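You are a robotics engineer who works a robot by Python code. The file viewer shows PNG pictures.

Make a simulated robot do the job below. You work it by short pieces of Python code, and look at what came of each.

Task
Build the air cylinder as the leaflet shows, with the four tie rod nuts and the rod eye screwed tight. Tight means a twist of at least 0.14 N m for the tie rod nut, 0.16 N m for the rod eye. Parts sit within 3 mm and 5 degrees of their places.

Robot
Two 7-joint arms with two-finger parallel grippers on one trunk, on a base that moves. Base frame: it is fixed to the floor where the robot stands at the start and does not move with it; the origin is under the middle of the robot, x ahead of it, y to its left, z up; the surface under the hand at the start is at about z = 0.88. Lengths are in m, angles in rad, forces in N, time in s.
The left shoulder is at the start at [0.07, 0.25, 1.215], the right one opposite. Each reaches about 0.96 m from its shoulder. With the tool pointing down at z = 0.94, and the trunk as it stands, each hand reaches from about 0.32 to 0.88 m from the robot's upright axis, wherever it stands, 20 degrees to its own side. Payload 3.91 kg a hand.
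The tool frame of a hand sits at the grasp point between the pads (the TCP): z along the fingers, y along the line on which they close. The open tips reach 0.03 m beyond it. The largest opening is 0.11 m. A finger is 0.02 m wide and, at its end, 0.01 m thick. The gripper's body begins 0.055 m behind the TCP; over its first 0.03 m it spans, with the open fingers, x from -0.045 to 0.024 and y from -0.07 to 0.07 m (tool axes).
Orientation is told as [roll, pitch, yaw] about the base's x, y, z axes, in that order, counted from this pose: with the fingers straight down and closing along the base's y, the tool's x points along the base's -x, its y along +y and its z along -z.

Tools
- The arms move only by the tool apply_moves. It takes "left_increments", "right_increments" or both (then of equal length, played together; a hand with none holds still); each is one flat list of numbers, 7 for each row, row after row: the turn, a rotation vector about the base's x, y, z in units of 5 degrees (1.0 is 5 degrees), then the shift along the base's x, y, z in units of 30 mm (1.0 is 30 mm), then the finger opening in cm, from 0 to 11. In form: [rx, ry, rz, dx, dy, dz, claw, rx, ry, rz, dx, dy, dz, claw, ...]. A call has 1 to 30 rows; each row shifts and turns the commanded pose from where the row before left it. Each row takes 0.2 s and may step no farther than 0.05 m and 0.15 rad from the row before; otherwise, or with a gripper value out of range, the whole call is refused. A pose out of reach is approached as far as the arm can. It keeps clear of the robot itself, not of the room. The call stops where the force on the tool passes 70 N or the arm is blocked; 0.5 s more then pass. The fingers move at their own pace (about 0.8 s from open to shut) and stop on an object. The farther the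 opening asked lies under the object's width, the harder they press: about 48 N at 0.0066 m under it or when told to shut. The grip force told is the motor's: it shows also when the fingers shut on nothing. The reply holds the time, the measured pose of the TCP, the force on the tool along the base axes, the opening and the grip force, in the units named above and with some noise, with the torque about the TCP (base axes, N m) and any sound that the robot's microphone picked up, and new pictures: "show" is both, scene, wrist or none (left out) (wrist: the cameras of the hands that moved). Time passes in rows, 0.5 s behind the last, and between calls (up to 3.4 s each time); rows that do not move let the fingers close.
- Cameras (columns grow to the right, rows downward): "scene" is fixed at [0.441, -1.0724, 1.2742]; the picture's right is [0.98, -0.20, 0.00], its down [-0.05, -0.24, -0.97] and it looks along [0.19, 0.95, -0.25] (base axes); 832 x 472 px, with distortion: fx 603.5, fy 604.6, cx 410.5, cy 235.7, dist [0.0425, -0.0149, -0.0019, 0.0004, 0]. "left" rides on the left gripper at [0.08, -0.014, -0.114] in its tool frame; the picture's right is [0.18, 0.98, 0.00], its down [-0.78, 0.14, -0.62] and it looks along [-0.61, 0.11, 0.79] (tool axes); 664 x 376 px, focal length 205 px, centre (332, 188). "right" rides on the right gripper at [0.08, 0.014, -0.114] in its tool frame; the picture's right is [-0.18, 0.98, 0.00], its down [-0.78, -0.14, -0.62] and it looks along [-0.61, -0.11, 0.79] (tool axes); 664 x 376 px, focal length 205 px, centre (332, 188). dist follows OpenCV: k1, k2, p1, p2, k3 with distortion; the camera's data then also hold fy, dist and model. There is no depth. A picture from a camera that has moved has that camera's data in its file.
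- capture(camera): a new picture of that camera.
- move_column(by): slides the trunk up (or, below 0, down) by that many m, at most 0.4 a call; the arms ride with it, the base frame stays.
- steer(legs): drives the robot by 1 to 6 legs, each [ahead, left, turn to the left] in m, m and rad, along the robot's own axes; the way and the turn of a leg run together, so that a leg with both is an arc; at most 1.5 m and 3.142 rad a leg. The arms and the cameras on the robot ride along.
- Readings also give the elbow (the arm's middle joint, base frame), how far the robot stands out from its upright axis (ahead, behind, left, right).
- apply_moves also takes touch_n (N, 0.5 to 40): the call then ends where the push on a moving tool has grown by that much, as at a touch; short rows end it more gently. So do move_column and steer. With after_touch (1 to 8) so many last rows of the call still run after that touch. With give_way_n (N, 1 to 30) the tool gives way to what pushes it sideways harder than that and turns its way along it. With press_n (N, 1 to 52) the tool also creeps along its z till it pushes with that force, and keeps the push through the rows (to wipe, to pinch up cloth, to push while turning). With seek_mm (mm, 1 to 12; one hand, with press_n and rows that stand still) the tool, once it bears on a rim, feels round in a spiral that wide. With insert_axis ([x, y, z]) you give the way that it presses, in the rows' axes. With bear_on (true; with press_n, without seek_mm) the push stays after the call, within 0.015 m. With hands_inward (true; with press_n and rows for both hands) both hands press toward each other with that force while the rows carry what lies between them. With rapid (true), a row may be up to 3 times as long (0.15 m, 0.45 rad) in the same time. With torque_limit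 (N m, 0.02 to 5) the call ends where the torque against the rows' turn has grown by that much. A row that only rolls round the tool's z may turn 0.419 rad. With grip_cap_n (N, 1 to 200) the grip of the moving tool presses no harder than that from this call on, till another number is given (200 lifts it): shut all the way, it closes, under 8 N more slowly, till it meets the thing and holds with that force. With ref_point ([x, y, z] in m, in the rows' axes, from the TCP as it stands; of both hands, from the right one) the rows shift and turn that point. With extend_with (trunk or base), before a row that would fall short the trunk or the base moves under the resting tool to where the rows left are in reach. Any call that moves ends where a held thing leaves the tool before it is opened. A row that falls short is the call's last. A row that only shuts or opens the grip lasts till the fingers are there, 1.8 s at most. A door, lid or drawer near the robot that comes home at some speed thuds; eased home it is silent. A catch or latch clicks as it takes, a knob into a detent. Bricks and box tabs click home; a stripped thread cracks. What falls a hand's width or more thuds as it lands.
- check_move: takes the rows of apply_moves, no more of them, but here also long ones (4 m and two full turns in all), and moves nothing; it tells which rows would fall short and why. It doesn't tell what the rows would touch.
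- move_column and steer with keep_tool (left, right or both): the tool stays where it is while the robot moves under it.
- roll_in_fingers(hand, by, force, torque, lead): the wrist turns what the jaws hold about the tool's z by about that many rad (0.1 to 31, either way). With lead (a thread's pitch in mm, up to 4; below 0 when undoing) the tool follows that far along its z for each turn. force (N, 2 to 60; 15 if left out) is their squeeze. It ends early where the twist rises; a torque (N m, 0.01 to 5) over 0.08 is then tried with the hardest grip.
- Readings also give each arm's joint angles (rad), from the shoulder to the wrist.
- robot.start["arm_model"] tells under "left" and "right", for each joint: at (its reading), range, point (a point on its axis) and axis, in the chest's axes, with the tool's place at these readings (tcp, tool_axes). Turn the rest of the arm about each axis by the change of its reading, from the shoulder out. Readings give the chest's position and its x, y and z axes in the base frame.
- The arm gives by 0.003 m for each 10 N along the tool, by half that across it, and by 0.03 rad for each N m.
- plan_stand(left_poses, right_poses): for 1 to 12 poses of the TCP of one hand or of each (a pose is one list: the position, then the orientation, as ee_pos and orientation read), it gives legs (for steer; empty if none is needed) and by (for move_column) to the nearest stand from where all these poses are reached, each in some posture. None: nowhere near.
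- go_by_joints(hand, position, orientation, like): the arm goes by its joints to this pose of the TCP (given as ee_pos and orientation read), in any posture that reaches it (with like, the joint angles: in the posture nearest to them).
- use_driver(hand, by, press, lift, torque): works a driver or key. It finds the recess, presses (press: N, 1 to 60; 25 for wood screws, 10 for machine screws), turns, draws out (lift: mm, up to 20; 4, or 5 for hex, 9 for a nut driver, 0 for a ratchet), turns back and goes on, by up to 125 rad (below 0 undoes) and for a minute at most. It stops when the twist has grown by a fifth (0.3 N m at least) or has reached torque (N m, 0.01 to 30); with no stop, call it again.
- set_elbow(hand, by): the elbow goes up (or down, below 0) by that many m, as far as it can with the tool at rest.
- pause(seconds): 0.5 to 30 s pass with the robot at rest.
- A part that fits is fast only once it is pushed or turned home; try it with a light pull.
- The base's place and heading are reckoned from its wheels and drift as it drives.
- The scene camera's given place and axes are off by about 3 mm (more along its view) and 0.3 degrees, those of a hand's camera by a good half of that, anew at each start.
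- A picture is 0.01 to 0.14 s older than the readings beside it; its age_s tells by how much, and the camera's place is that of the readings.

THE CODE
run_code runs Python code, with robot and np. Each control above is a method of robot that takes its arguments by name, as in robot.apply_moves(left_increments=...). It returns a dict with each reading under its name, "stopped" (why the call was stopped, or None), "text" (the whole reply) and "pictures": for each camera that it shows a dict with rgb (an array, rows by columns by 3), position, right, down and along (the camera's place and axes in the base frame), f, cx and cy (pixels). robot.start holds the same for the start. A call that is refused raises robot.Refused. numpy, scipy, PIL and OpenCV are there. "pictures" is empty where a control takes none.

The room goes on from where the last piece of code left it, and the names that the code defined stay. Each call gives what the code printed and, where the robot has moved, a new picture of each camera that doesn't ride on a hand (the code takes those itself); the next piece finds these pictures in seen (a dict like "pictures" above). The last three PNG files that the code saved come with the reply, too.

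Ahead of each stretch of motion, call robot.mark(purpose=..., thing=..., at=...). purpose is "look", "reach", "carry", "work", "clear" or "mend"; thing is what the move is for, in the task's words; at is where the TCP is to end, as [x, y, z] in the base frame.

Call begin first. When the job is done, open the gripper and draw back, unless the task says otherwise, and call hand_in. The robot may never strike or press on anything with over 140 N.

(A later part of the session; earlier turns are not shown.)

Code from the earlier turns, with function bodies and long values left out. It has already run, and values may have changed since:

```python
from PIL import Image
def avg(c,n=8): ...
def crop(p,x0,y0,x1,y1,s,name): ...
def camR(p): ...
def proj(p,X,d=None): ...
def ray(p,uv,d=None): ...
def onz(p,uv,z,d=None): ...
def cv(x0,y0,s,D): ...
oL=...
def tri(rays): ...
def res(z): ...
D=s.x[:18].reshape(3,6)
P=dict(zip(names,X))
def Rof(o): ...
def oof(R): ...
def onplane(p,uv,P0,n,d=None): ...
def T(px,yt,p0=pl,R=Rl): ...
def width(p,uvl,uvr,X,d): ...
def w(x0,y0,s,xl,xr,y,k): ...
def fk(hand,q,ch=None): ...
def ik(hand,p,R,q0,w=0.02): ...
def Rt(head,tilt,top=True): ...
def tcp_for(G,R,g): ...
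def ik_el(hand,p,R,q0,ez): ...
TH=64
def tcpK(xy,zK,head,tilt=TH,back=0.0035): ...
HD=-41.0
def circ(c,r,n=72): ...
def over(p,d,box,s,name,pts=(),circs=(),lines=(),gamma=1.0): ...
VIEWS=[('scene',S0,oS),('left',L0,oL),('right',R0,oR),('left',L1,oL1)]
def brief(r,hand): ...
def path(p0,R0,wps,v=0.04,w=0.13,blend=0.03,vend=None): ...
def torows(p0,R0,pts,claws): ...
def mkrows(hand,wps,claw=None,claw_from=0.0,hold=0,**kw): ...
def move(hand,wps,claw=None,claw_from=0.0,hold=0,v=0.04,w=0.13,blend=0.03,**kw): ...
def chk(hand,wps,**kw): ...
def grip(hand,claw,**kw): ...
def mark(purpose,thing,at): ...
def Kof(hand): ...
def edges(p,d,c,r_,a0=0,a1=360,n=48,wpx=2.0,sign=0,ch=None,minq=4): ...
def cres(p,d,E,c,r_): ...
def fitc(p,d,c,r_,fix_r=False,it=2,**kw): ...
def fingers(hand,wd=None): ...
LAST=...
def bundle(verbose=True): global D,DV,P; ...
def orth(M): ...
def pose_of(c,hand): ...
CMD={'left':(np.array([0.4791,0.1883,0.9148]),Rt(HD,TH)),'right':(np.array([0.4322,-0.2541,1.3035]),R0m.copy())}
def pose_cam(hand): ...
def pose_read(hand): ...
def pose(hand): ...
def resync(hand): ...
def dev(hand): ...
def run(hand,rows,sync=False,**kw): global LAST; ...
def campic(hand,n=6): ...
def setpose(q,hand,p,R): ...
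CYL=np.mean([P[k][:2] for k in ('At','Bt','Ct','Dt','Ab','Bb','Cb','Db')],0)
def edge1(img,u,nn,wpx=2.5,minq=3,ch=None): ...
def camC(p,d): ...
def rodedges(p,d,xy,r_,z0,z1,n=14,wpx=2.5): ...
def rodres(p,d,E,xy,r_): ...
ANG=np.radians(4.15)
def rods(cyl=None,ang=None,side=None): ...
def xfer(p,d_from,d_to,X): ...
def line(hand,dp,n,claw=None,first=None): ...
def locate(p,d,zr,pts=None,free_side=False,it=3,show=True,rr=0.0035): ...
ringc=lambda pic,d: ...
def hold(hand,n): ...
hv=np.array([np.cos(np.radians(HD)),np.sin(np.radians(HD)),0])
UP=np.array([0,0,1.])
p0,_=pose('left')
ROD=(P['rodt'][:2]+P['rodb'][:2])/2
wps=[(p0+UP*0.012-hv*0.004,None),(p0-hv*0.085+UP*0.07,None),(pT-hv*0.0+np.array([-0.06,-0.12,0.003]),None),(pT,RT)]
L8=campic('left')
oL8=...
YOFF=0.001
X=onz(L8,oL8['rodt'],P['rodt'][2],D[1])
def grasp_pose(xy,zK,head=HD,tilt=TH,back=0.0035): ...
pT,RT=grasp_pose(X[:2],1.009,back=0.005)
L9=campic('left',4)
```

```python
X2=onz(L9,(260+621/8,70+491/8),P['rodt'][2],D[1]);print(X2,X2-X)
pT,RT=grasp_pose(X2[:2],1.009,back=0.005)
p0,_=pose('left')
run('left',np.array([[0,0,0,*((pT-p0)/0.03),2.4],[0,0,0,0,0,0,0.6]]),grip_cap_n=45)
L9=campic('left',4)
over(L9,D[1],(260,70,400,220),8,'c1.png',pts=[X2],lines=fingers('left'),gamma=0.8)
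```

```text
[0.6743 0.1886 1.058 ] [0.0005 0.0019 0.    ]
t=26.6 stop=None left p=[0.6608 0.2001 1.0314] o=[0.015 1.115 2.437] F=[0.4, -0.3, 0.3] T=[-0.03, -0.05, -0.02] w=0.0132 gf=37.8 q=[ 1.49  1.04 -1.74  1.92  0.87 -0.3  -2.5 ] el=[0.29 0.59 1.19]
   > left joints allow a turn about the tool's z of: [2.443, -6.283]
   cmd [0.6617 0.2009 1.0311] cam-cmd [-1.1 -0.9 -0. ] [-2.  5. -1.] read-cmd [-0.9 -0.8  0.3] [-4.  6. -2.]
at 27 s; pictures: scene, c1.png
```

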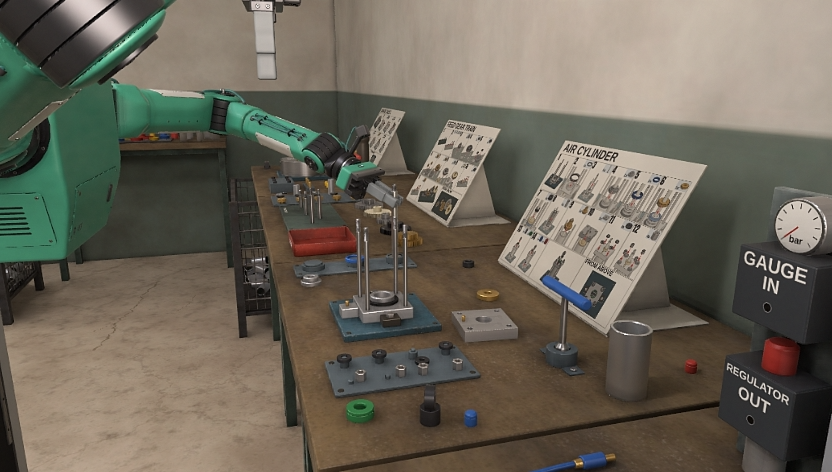

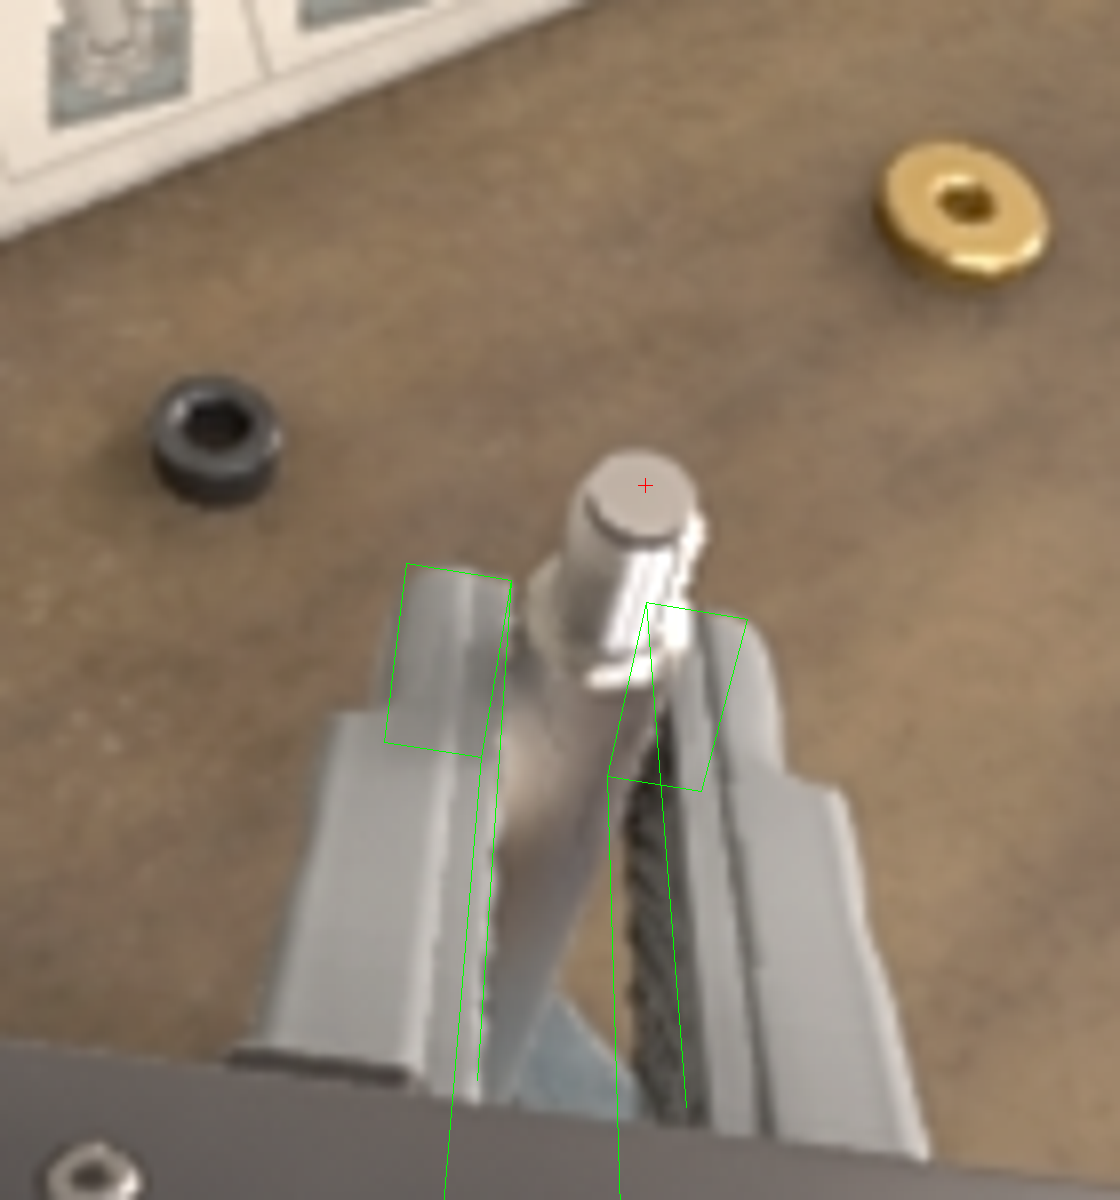

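```python
p0,R_=pose('left')
X3=onz(L9,(260+640/8,70+493/8),P['rodt'][2],D[1]); offR=X3[:2]-p0[:2]; print(offR)
e1=np.array([np.cos(ANG),np.sin(ANG),0]);e2=np.array([-e1[1],e1[0],0])
pT=np.r_[CYL-offR,p0[2]+0.055]
wps=[(p0+UP*0.055,None),(pT+e2*0.11,None),(pT,None)]
mark('carry','piston rod',np.r_[CYL-offR,p0[2]+0.025])
chk('left',wps,v=0.03)
move('left',wps,v=0.03,blend=0.025,hold=0)
move('left',[(pT-UP*0.013,None)],v=0.01)
L10=campic('left'); S1=avg('scene',8); R1=avg('right',6)
over(L10,D[1],(220,60,460,240),6,'c1.png',pts=[P[k] for k in ('At','Bt','Ct','Dt','spig')],gamma=0.8)
p,R=pose('left'); zb=0.8875+p[2]-p0[2]
over(S1,D[0],(340,160,430,320),10,'c2.png',circs=[(np.r_[CYL,zb],0.0135),(np.r_[CYL,zb+.012],0.0135),(np.r_[CYL,0.9235],0.014),(np.r_[CYL,zb+.16],0.007)],gamma=0.8)
over(R1,D[2],(360,100,440,190),14,'c3.png',circs=[(np.r_[CYL,zb+.012],0.0135),(np.r_[CYL,0.9235],0.02)],gamma=0.8)
```

```text
[ 0.0123 -0.0115]
15 rows: every row is in reach
t=30.7 stop=None left p=[ 0.5816 -0.1048  1.0865] o=[0.001 1.118 2.424] F=[0.4, 0.4, -2.8] T=[0.05, 0.0, -0.02] w=0.0132 gf=37.8 q=[ 1.43  0.38 -1.54  2.    0.44 -1.   -1.94] el=[0.45 0.37 1.16]
   > left joints allow a turn about the tool's z of: [2.618, -3.316]
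   cmd [ 0.5823 -0.1054  1.0861] cam-cmd [-0.6 -0.6 -1.2] [ 1.  2. -2.] read-cmd [-0.7  0.6  0.4] [-1. -0. -3.]
t=31.6 stop=None left p=[ 0.5819 -0.1051  1.0737] o=[0.001 1.118 2.424] F=[0.3, -0.4, -3.0] T=[-0.01, 0.02, 0.02] w=0.0132 gf=38.1 q=[ 1.4   0.38 -1.55  1.99  0.41 -0.99 -1.94] el=[0.45 0.38 1.15]
   > left joints allow a turn about the tool's z of: [2.618, -3.142]
   cmd [ 0.5823 -0.1054  1.0731] cam-cmd [ 0.3  0.4 -0.1] [-0.  1. -0.] read-cmd [-0.4  0.3  0.6] [-1. -0. -3.]
at 32 s; pictures: scene, c1.png, c2.png, c3.png
```

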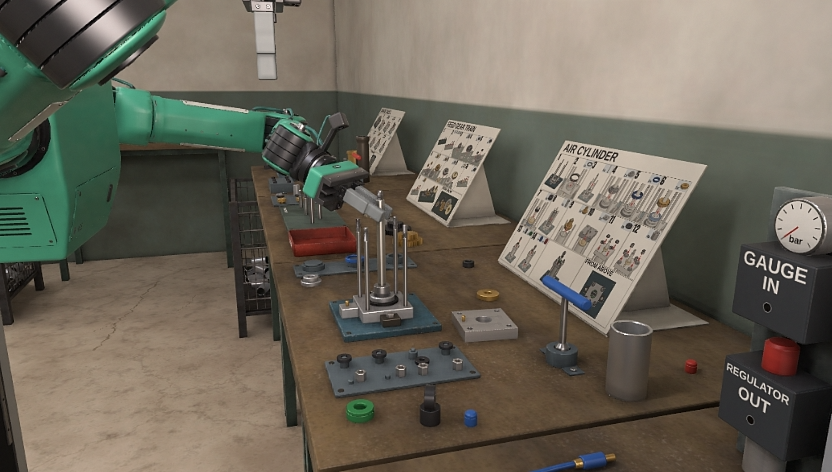

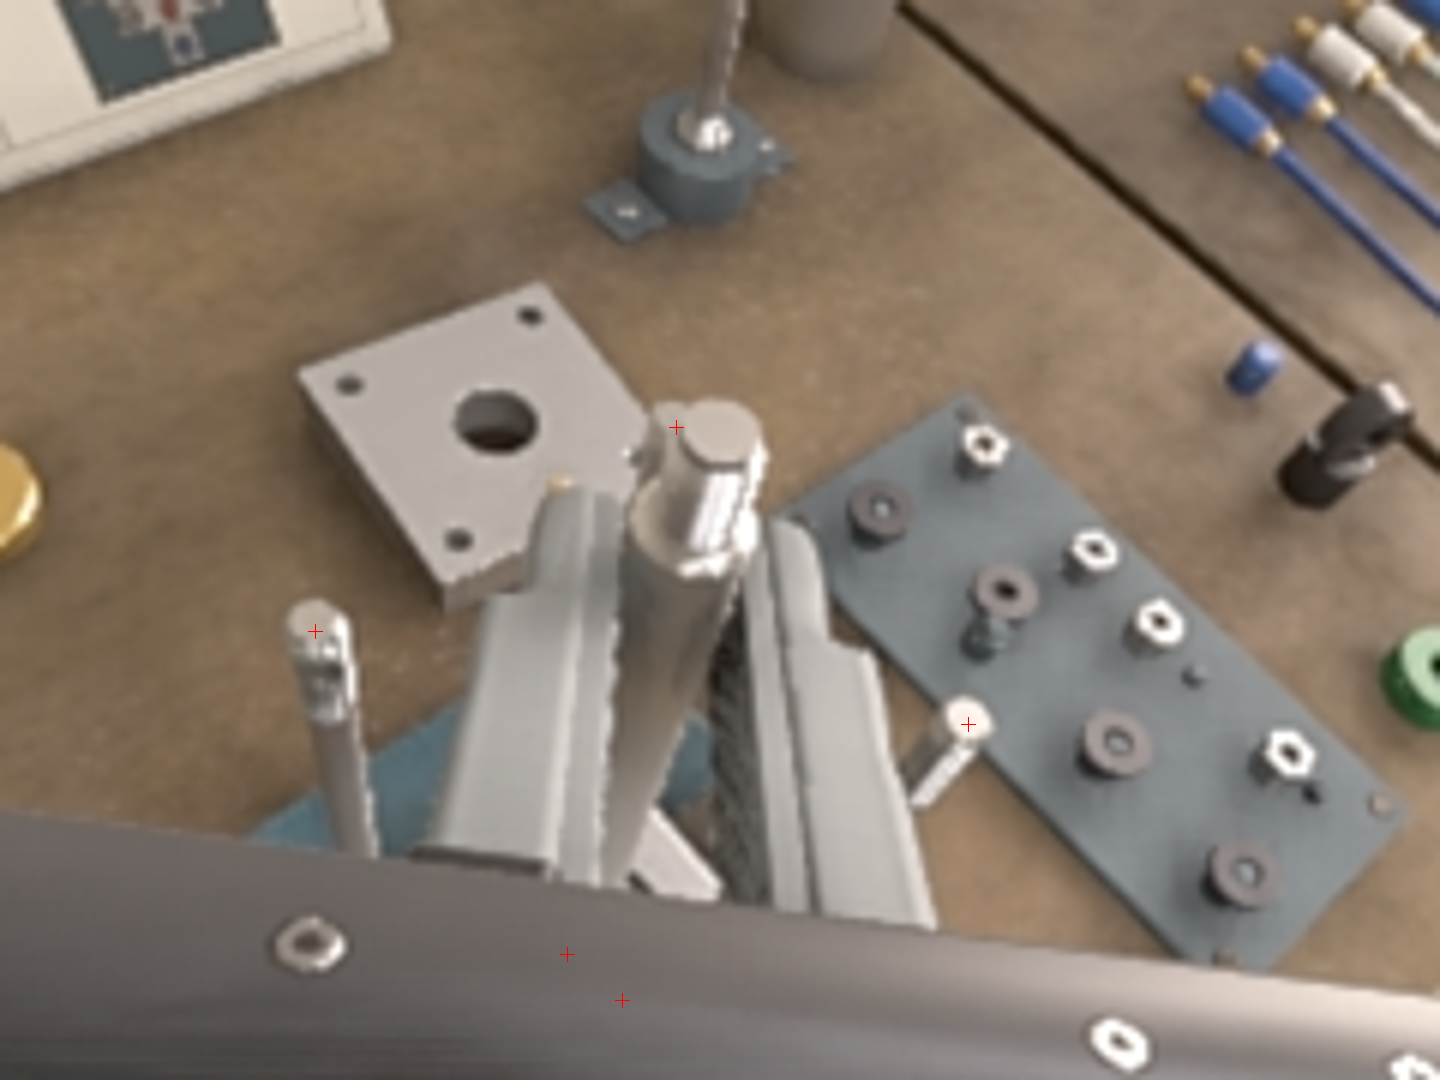

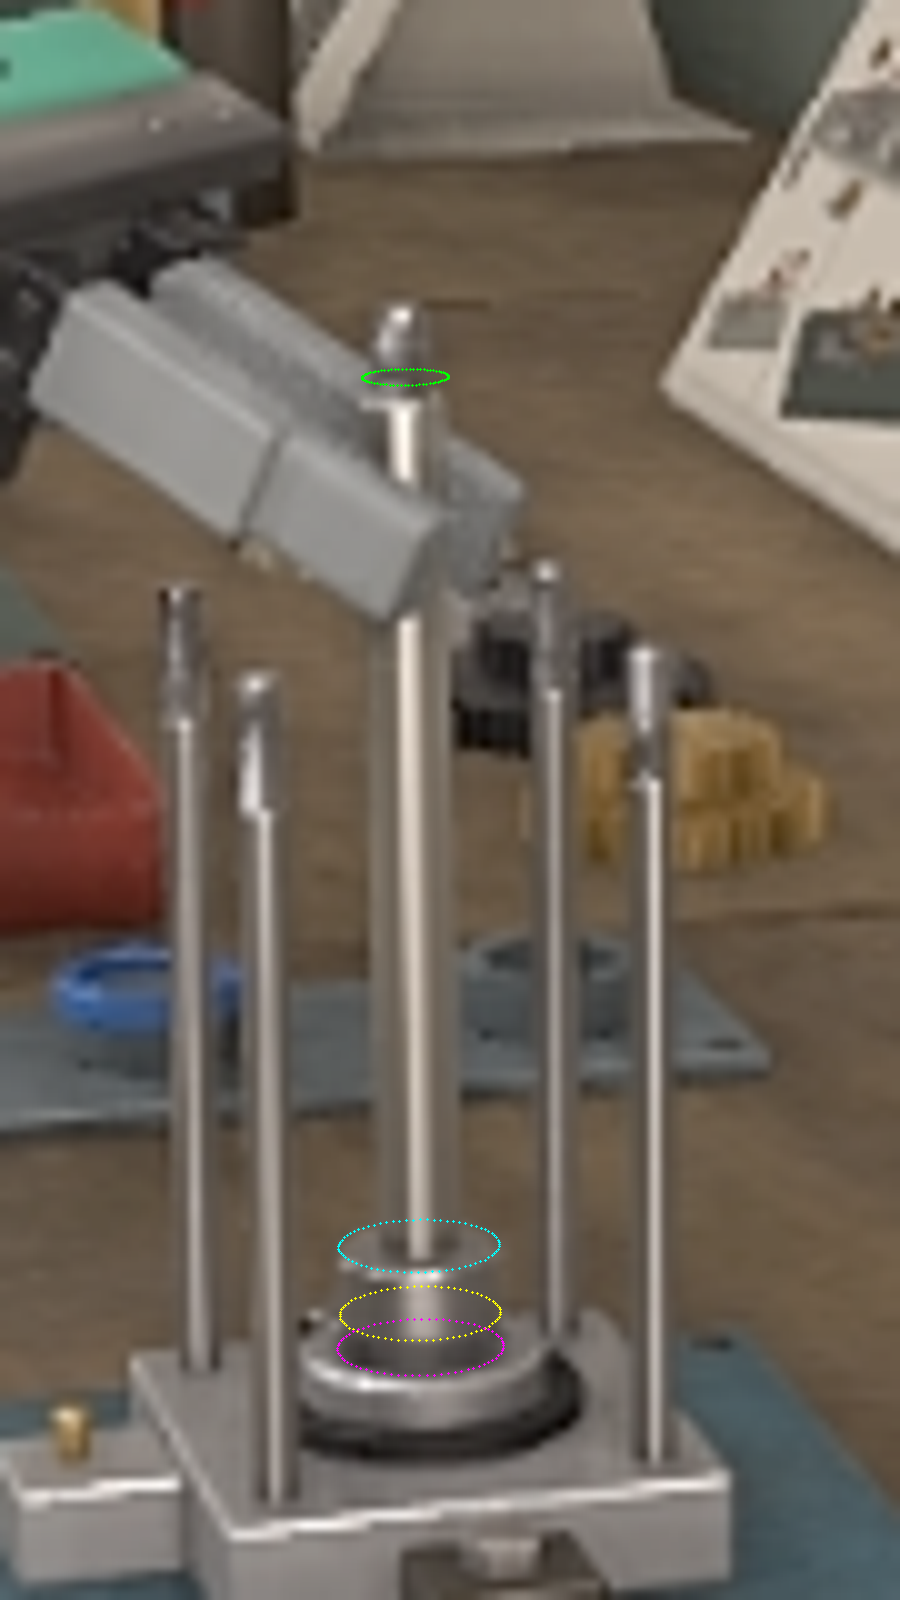

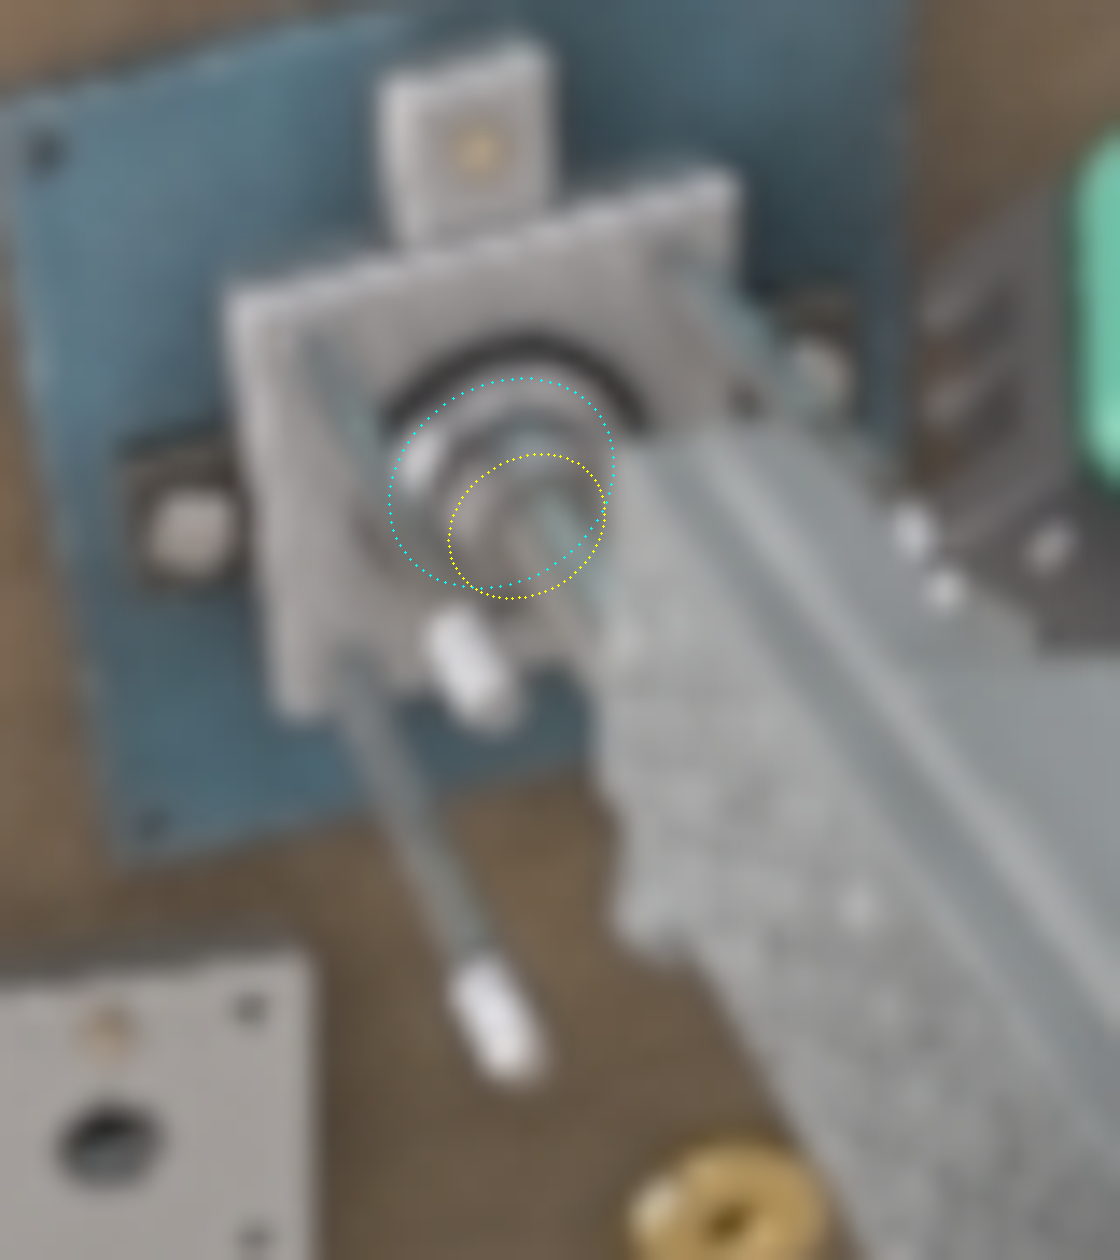

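```python
def down(hand,dist,step=0.0015,first=None,touch=3,**kw):
    p0,R0_=pose(hand); n=max(1,int(round(dist/step)))
    rows=line(hand,[0,0,-dist],n,first=first)
    run(hand,rows,touch_n=touch,**kw)
    if LAST['stopped']:
        z=CMD[hand][0][2]; xy=p0[:2]+(np.array(first[:2]) if first is not None else 0)
        CMD[hand]=(np.r_[xy,z],R0_)
    print('   went down',round((p0[2]-CMD[hand][0][2])*1000,1),'mm; cmd',CMD[hand][0])
down('left',0.022,step=0.002,touch=5)
S1=avg('scene',6)
p,R=pose('left'); zb=0.8875+p[2]-1.0311;print(zb)
over(S1,D[0],(340,160,430,320),10,'c2.png',gamma=0.8)
```

```text
t=34.3 stop=stopped in row 11 (left hand): the force on the tool changed by as much as was asked; the commanded pose now lies on the row's line, as far along as the tool got left p=[ 0.5827 -0.1041  1.0575] o=[0.004 1.119 2.428] F=[0.5, -0.8, -0.2] T=[-0.04, -0.01, 0.02] w=0.0132 gf=38.4 q=[ 1.36  0.38 -1.55  1.98  0.38 -0.98 -1.94] el=[0.44 0.38 1.14]
   > left joints allow a turn about the tool's z of: [2.618, -3.142]
   > stopped in row 11 (left hand): the force on the tool changed by as much as was asked; the commanded pose now lies on the row's line, as far along as the tool got
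   cmd [ 0.5823 -0.1054  1.0511] cam-cmd [ 1.  -0.2  5.6] [-3. -0. -1.] read-cmd [0.4 1.3 6.4] [-3. -0. -2.]
   resynced [ 0.583  -0.1048  1.0571]
   went down 16.0 mm; cmd [ 0.5823 -0.1054  1.0571]
0.9135308268950895
at 34 s; pictures: scene, c2.png
```

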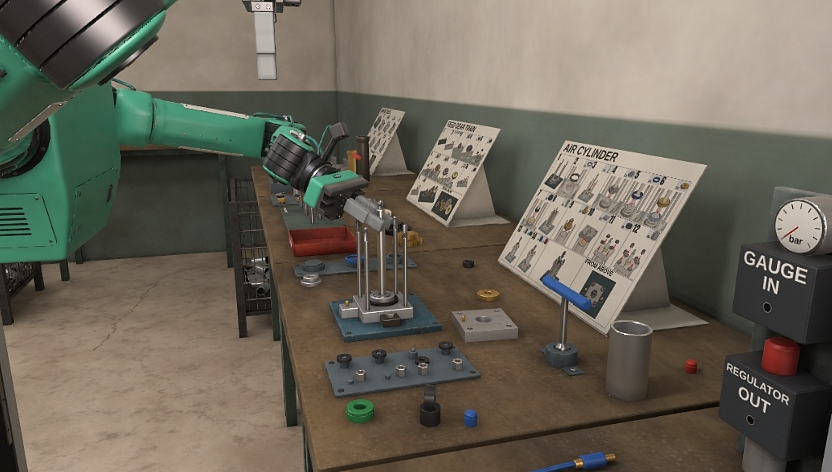

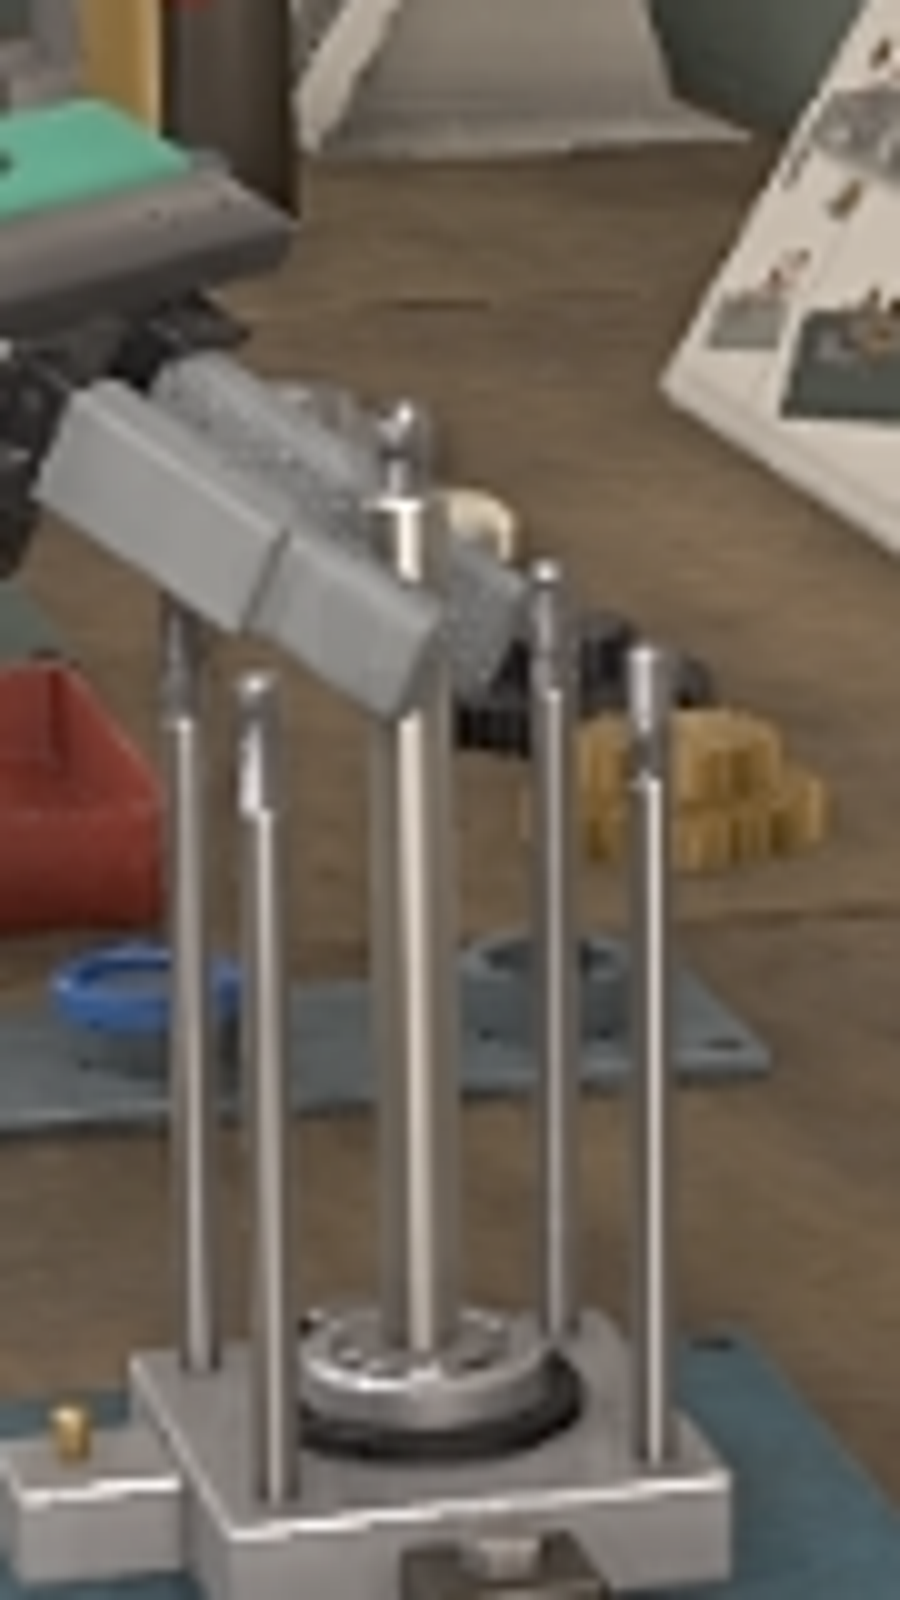

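```python
mark('work','piston rod',pose('left')[0]-UP*0.003)
run('left',np.r_[line('left',[0,0,-0.004],3),hold('left',2)])
print(LAST['left_mean force'])
S2=avg('scene',6)
a=np.concatenate([S1['rgb'][190:320,350:420],S2['rgb'][190:320,350:420]],1);Image.fromarray(a).resize((1400,1300),Image.BICUBIC).save('c1.png')
```

```text
t=35.3 stop=None left p=[ 0.5825 -0.104   1.0572] o=[0.    1.125 2.426] F=[0.4, 0.1, 9.3] T=[-0.07, -0.02, 0.02] w=0.0132 gf=37.3 q=[ 1.36  0.38 -1.55  1.99  0.37 -0.98 -1.94] el=[0.44 0.38 1.14]
   > left joints allow a turn about the tool's z of: [2.618, -3.142]
   cmd [ 0.5823 -0.1054  1.0531] cam-cmd [0.6 1.1 3.7] [-4. -5. -2.] read-cmd [0.2 1.4 4.1] [-5. -6. -0.]
[0.03, -0.38, 8.66]
at 35 s; pictures: scene, c1.png
```

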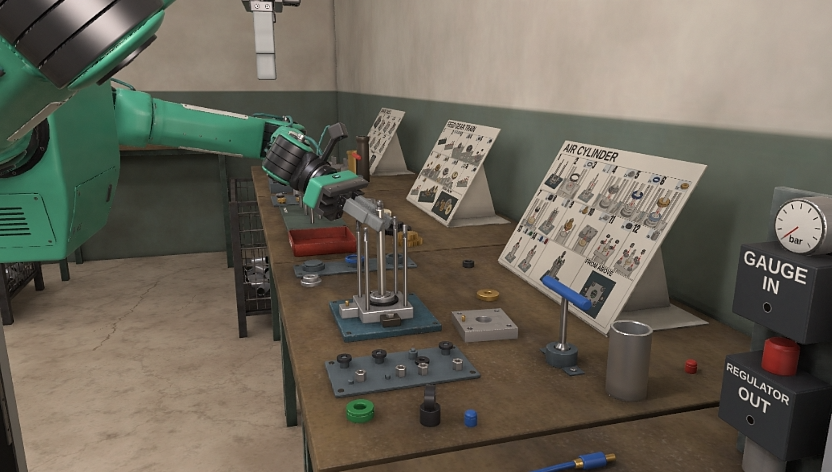

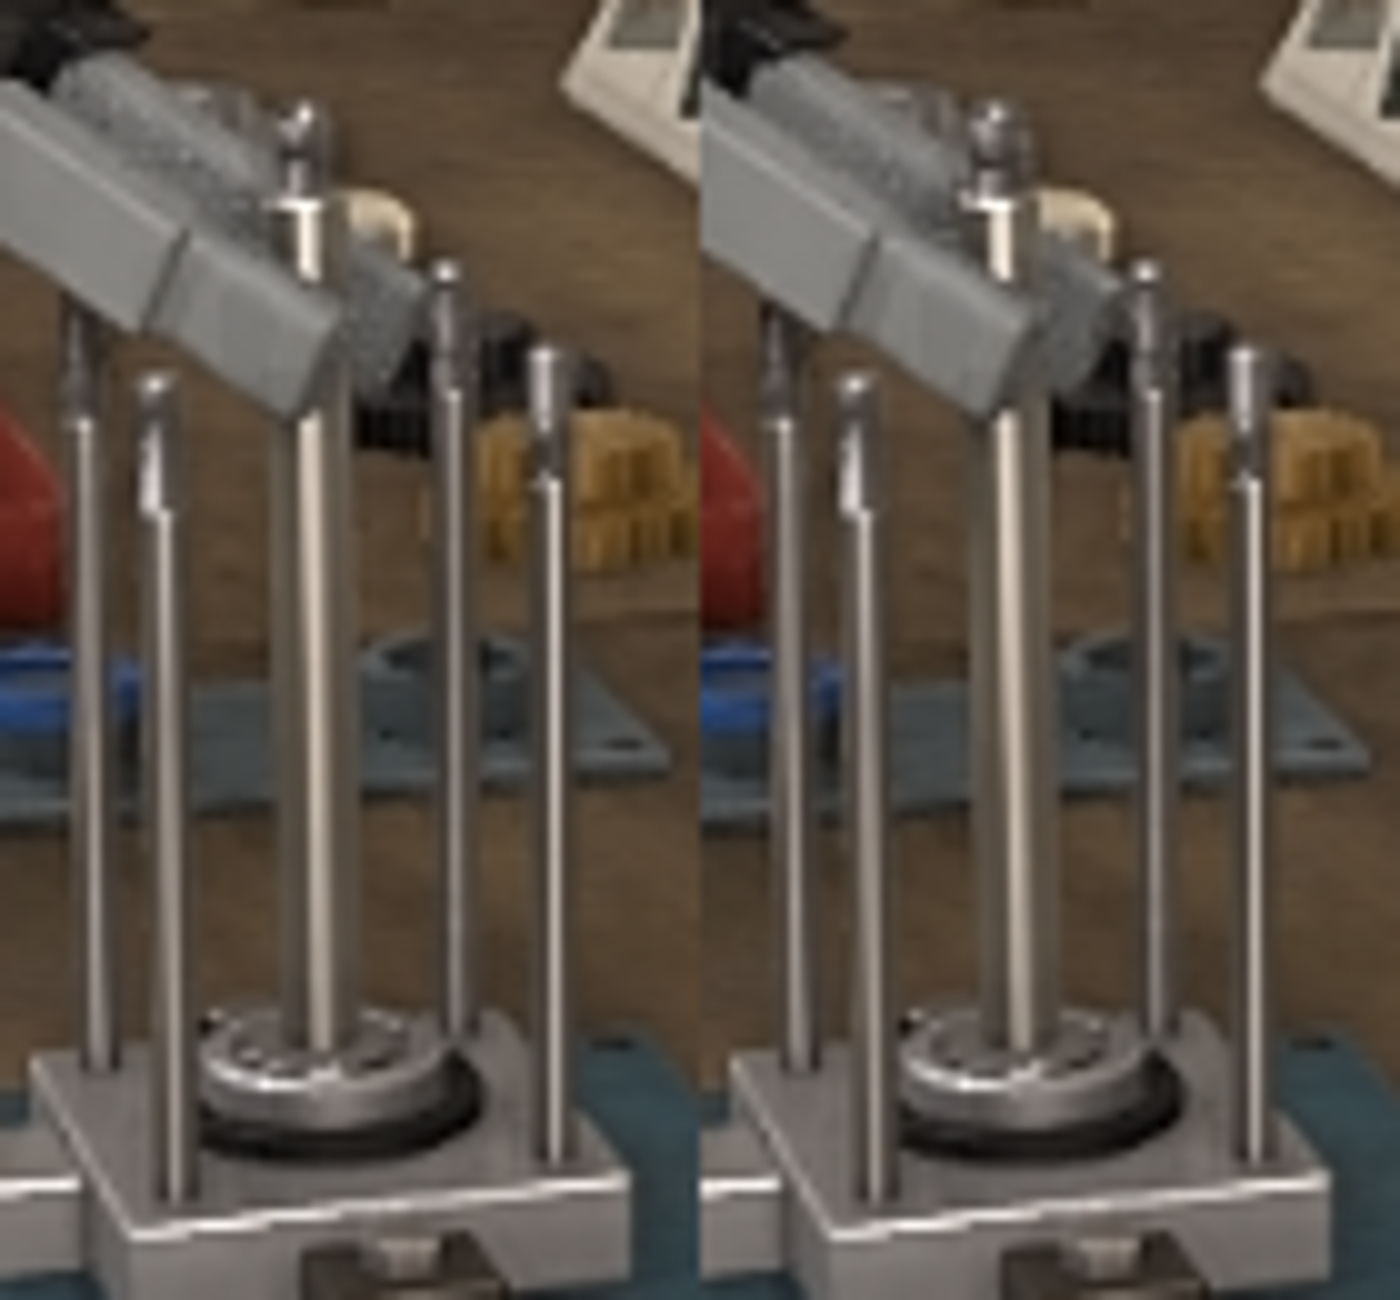

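```python
p0,R_=pose('left')
mark('clear','piston rod',p0-hv*0.06+UP*0.04)
run('left',np.array([[0,0,0,0,0,0.004/0.03,0.6],[0,0,0,0,0,0,3.0],[0,0,0,0,0,0,3.0]]))
S2=avg('scene',4); crop(S2,340,160,430,320,8,'c2.png')
```

```text
t=36.3 stop=None left p=[ 0.5815 -0.1045  1.0589] o=[0.011 1.114 2.433] F=[-0.1, -0.7, 0.5] T=[-0.01, 0.01, -0.03] w=0.0304 gf=0.0 q=[ 1.37  0.38 -1.55  1.98  0.38 -0.98 -1.94] el=[0.44 0.38 1.14]
   > left joints allow a turn about the tool's z of: [2.618, -3.142]
   cmd [ 0.5823 -0.1054  1.0571] cam-cmd [ 0.3 -1.3  0.9] [-1.  4. -1.] read-cmd [-0.8  0.9  1.8] [-2.  5. -3.]
at 36 s; pictures: scene, c2.png
```

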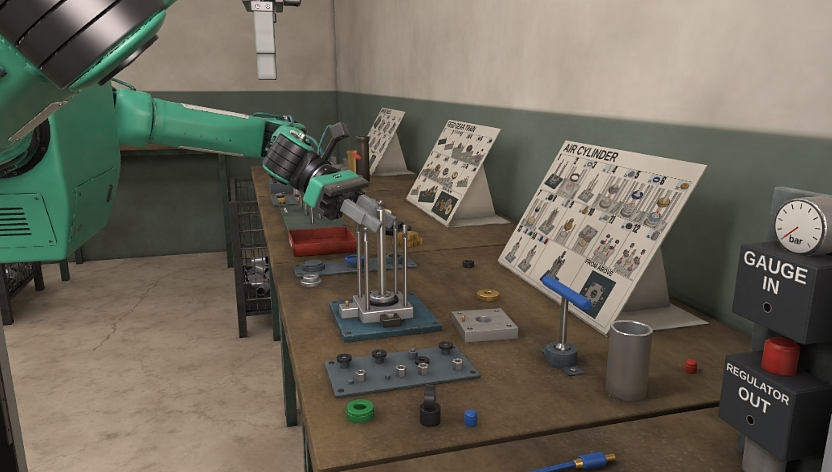

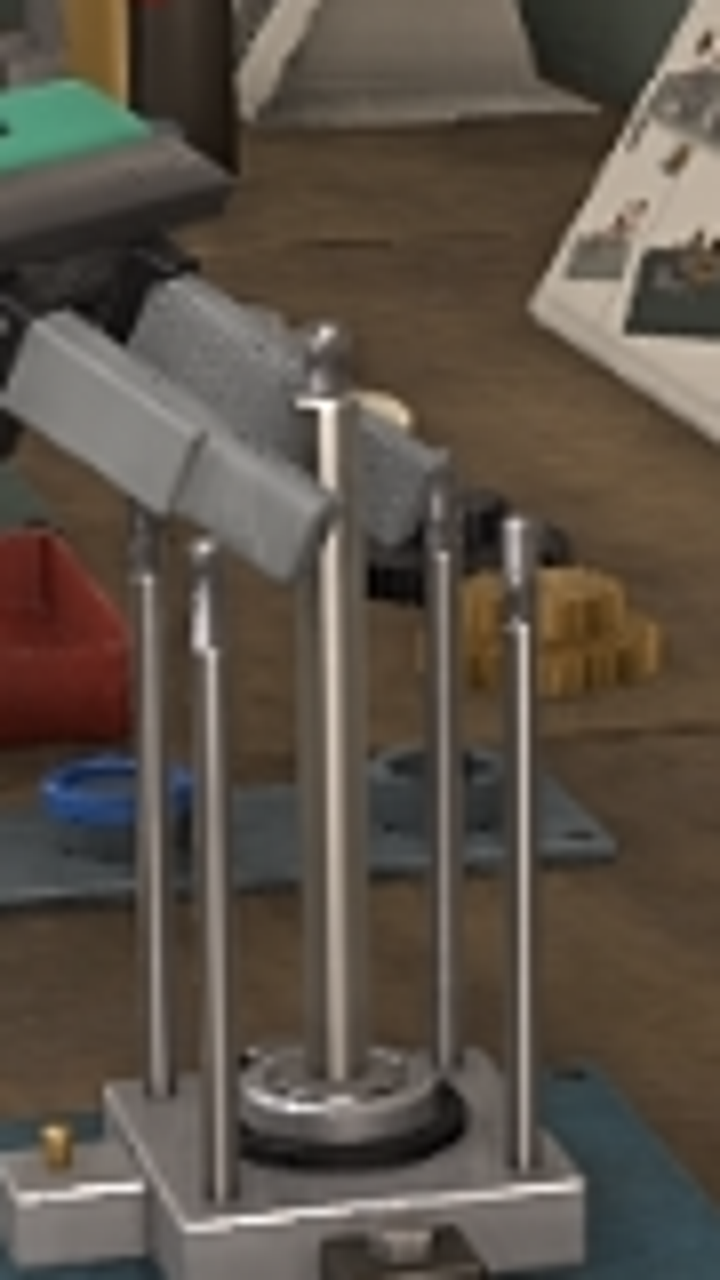

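```python
p0,R_=pose('left')
pT,RT=grasp_pose(P['pist'][:2],0.901)
wps=[(p0+UP*0.03-hv*0.015,None),(p0+UP*0.035-hv*0.10,None),(pT+UP*0.05,None),(pT,RT)]
mark('reach','silver piston',grasp_pose(P['pist'][:2],0.8896)[0])
chk('left',wps)
move('left',wps,claw=4.6,claw_from=0.4,v=0.035)
L11=campic('left')
c1,_=fitc(L11,D[1],P['pist'],0.0075,sign=1)
over(L11,D[1],(260,100,400,230),10,'c1.png',circs=[(c1,0.0075),(c1,0.015),(c1-[0,0,.008],0.0205),(c1-[0,0,.0135],0.0205)],lines=fingers('left'),gamma=1)
```

```text
11 rows: every row is in reach
t=40.0 stop=None left p=[0.4719 0.1087 0.9232] o=[0.009 1.117 2.434] F=[0.3, -0.3, -0.2] T=[0.02, 0.0, -0.02] w=0.0461 gf=0.0 q=[ 0.99  1.   -1.64  2.33 -0.13 -0.7  -1.85] el=[0.26 0.58 1.08]
   > left joints allow a turn about the tool's z of: [1.92, -5.934]
   cmd [0.4712 0.1075 0.9231] cam-cmd [1.  0.1 0.6] [-3.  2. -4.] read-cmd [0.7 1.2 0.1] [-3.  3. -0.]
fit [0.4838 0.0941 0.8959] dia 14.84 n 48 med res mm 0.15
at 40 s; pictures: scene, c1.png
```

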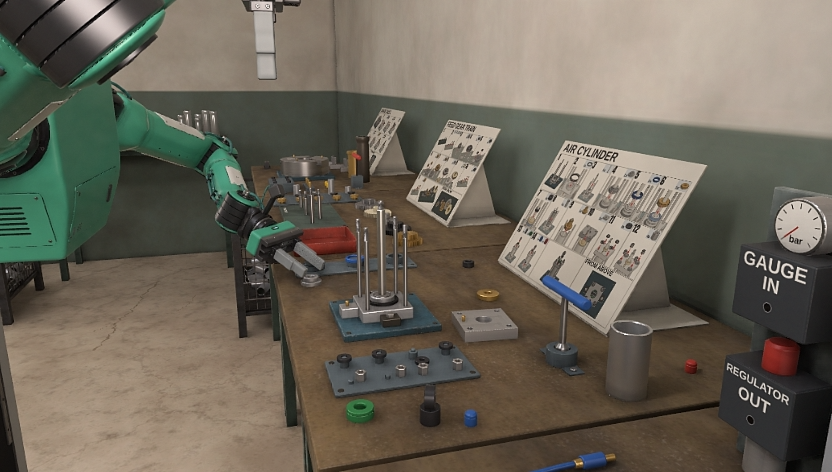

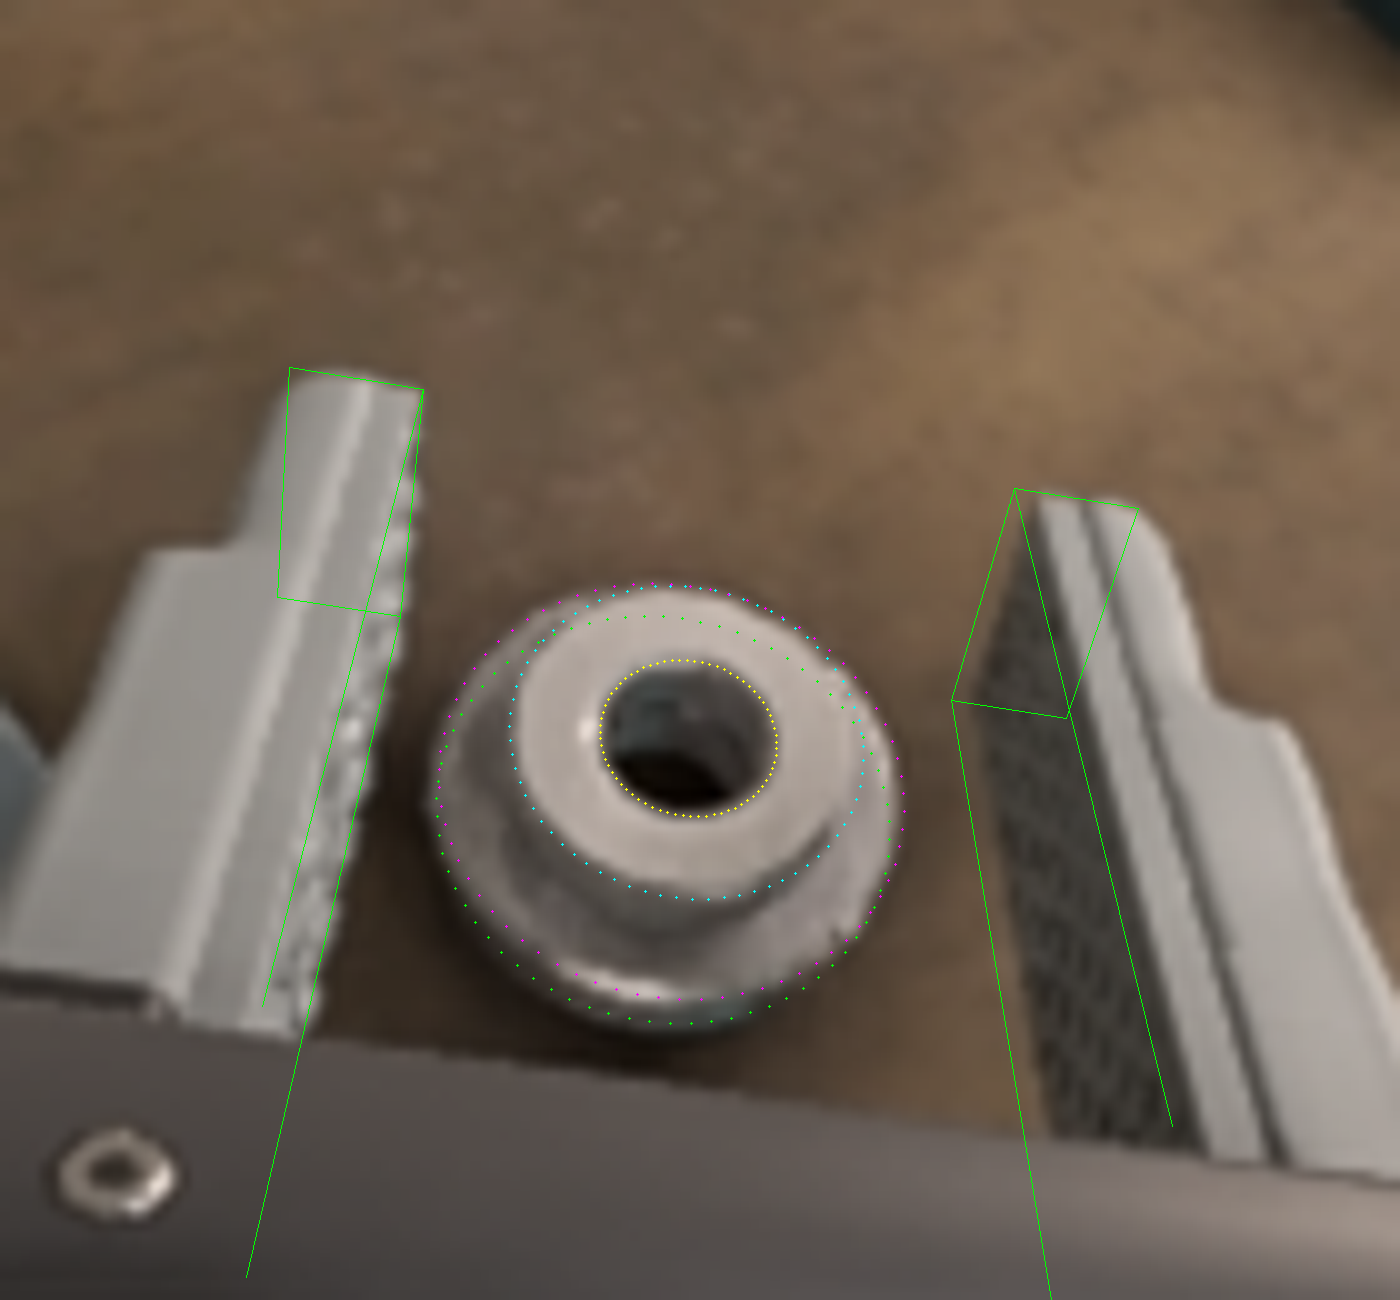

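```python
pT,RT=grasp_pose(c1[:2],0.8885,back=0.003)
move('left',[(pT,RT)],v=0.012)
grip('left',2.2,grip_cap_n=35)
L12=campic('left')
c2,_=fitc(L12,D[1],c1,0.0075,sign=1)
over(L12,D[1],(260,100,400,230),10,'c1.png',circs=[(c2,0.0075),(c2,0.015),(c2-[0,0,.009],0.0205),(c2-[0,0,.015],0.0205)],lines=fingers('left'),gamma=1)
print(Kof('left'))
```

```text
t=41.0 stop=None left p=[0.4709 0.1077 0.911 ] o=[0.008 1.117 2.434] F=[0.1, 0.8, 0.6] T=[0.03, -0.04, 0.0] w=0.0461 gf=0.1 q=[ 0.95  0.99 -1.64  2.31 -0.17 -0.7  -1.83] el=[0.26 0.58 1.07]
   > left joints allow a turn about the tool's z of: [1.92, -5.76]
   cmd [0.4697 0.1077 0.9106] cam-cmd [ 1.3 -1.  -0.5] [-2.  5. -1.] read-cmd [1.2 0.  0.4] [-3.  2.  1.]
t=42.2 stop=None left p=[0.4709 0.1082 0.9111] o=[0.015 1.112 2.438] F=[-0.1, -0.6, -0.3] T=[-0.01, -0.03, 0.0] w=0.029 gf=32.3 q=[ 0.96  0.99 -1.64  2.31 -0.16 -0.69 -1.83] el=[0.26 0.57 1.08]
   > left joints allow a turn about the tool's z of: [1.92, -5.76]
   cmd [0.4697 0.1077 0.9106] cam-cmd [ 0.9  0.  -0.3] [-1.  8. -3.] read-cmd [1.2 0.5 0.5] [-2.  8. -1.]
fit [0.484  0.0937 0.8959] dia 14.74 n 48 med res mm 0.249
[0.4867 0.0928 0.8885]
at 42 s; pictures: scene, c1.png
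```

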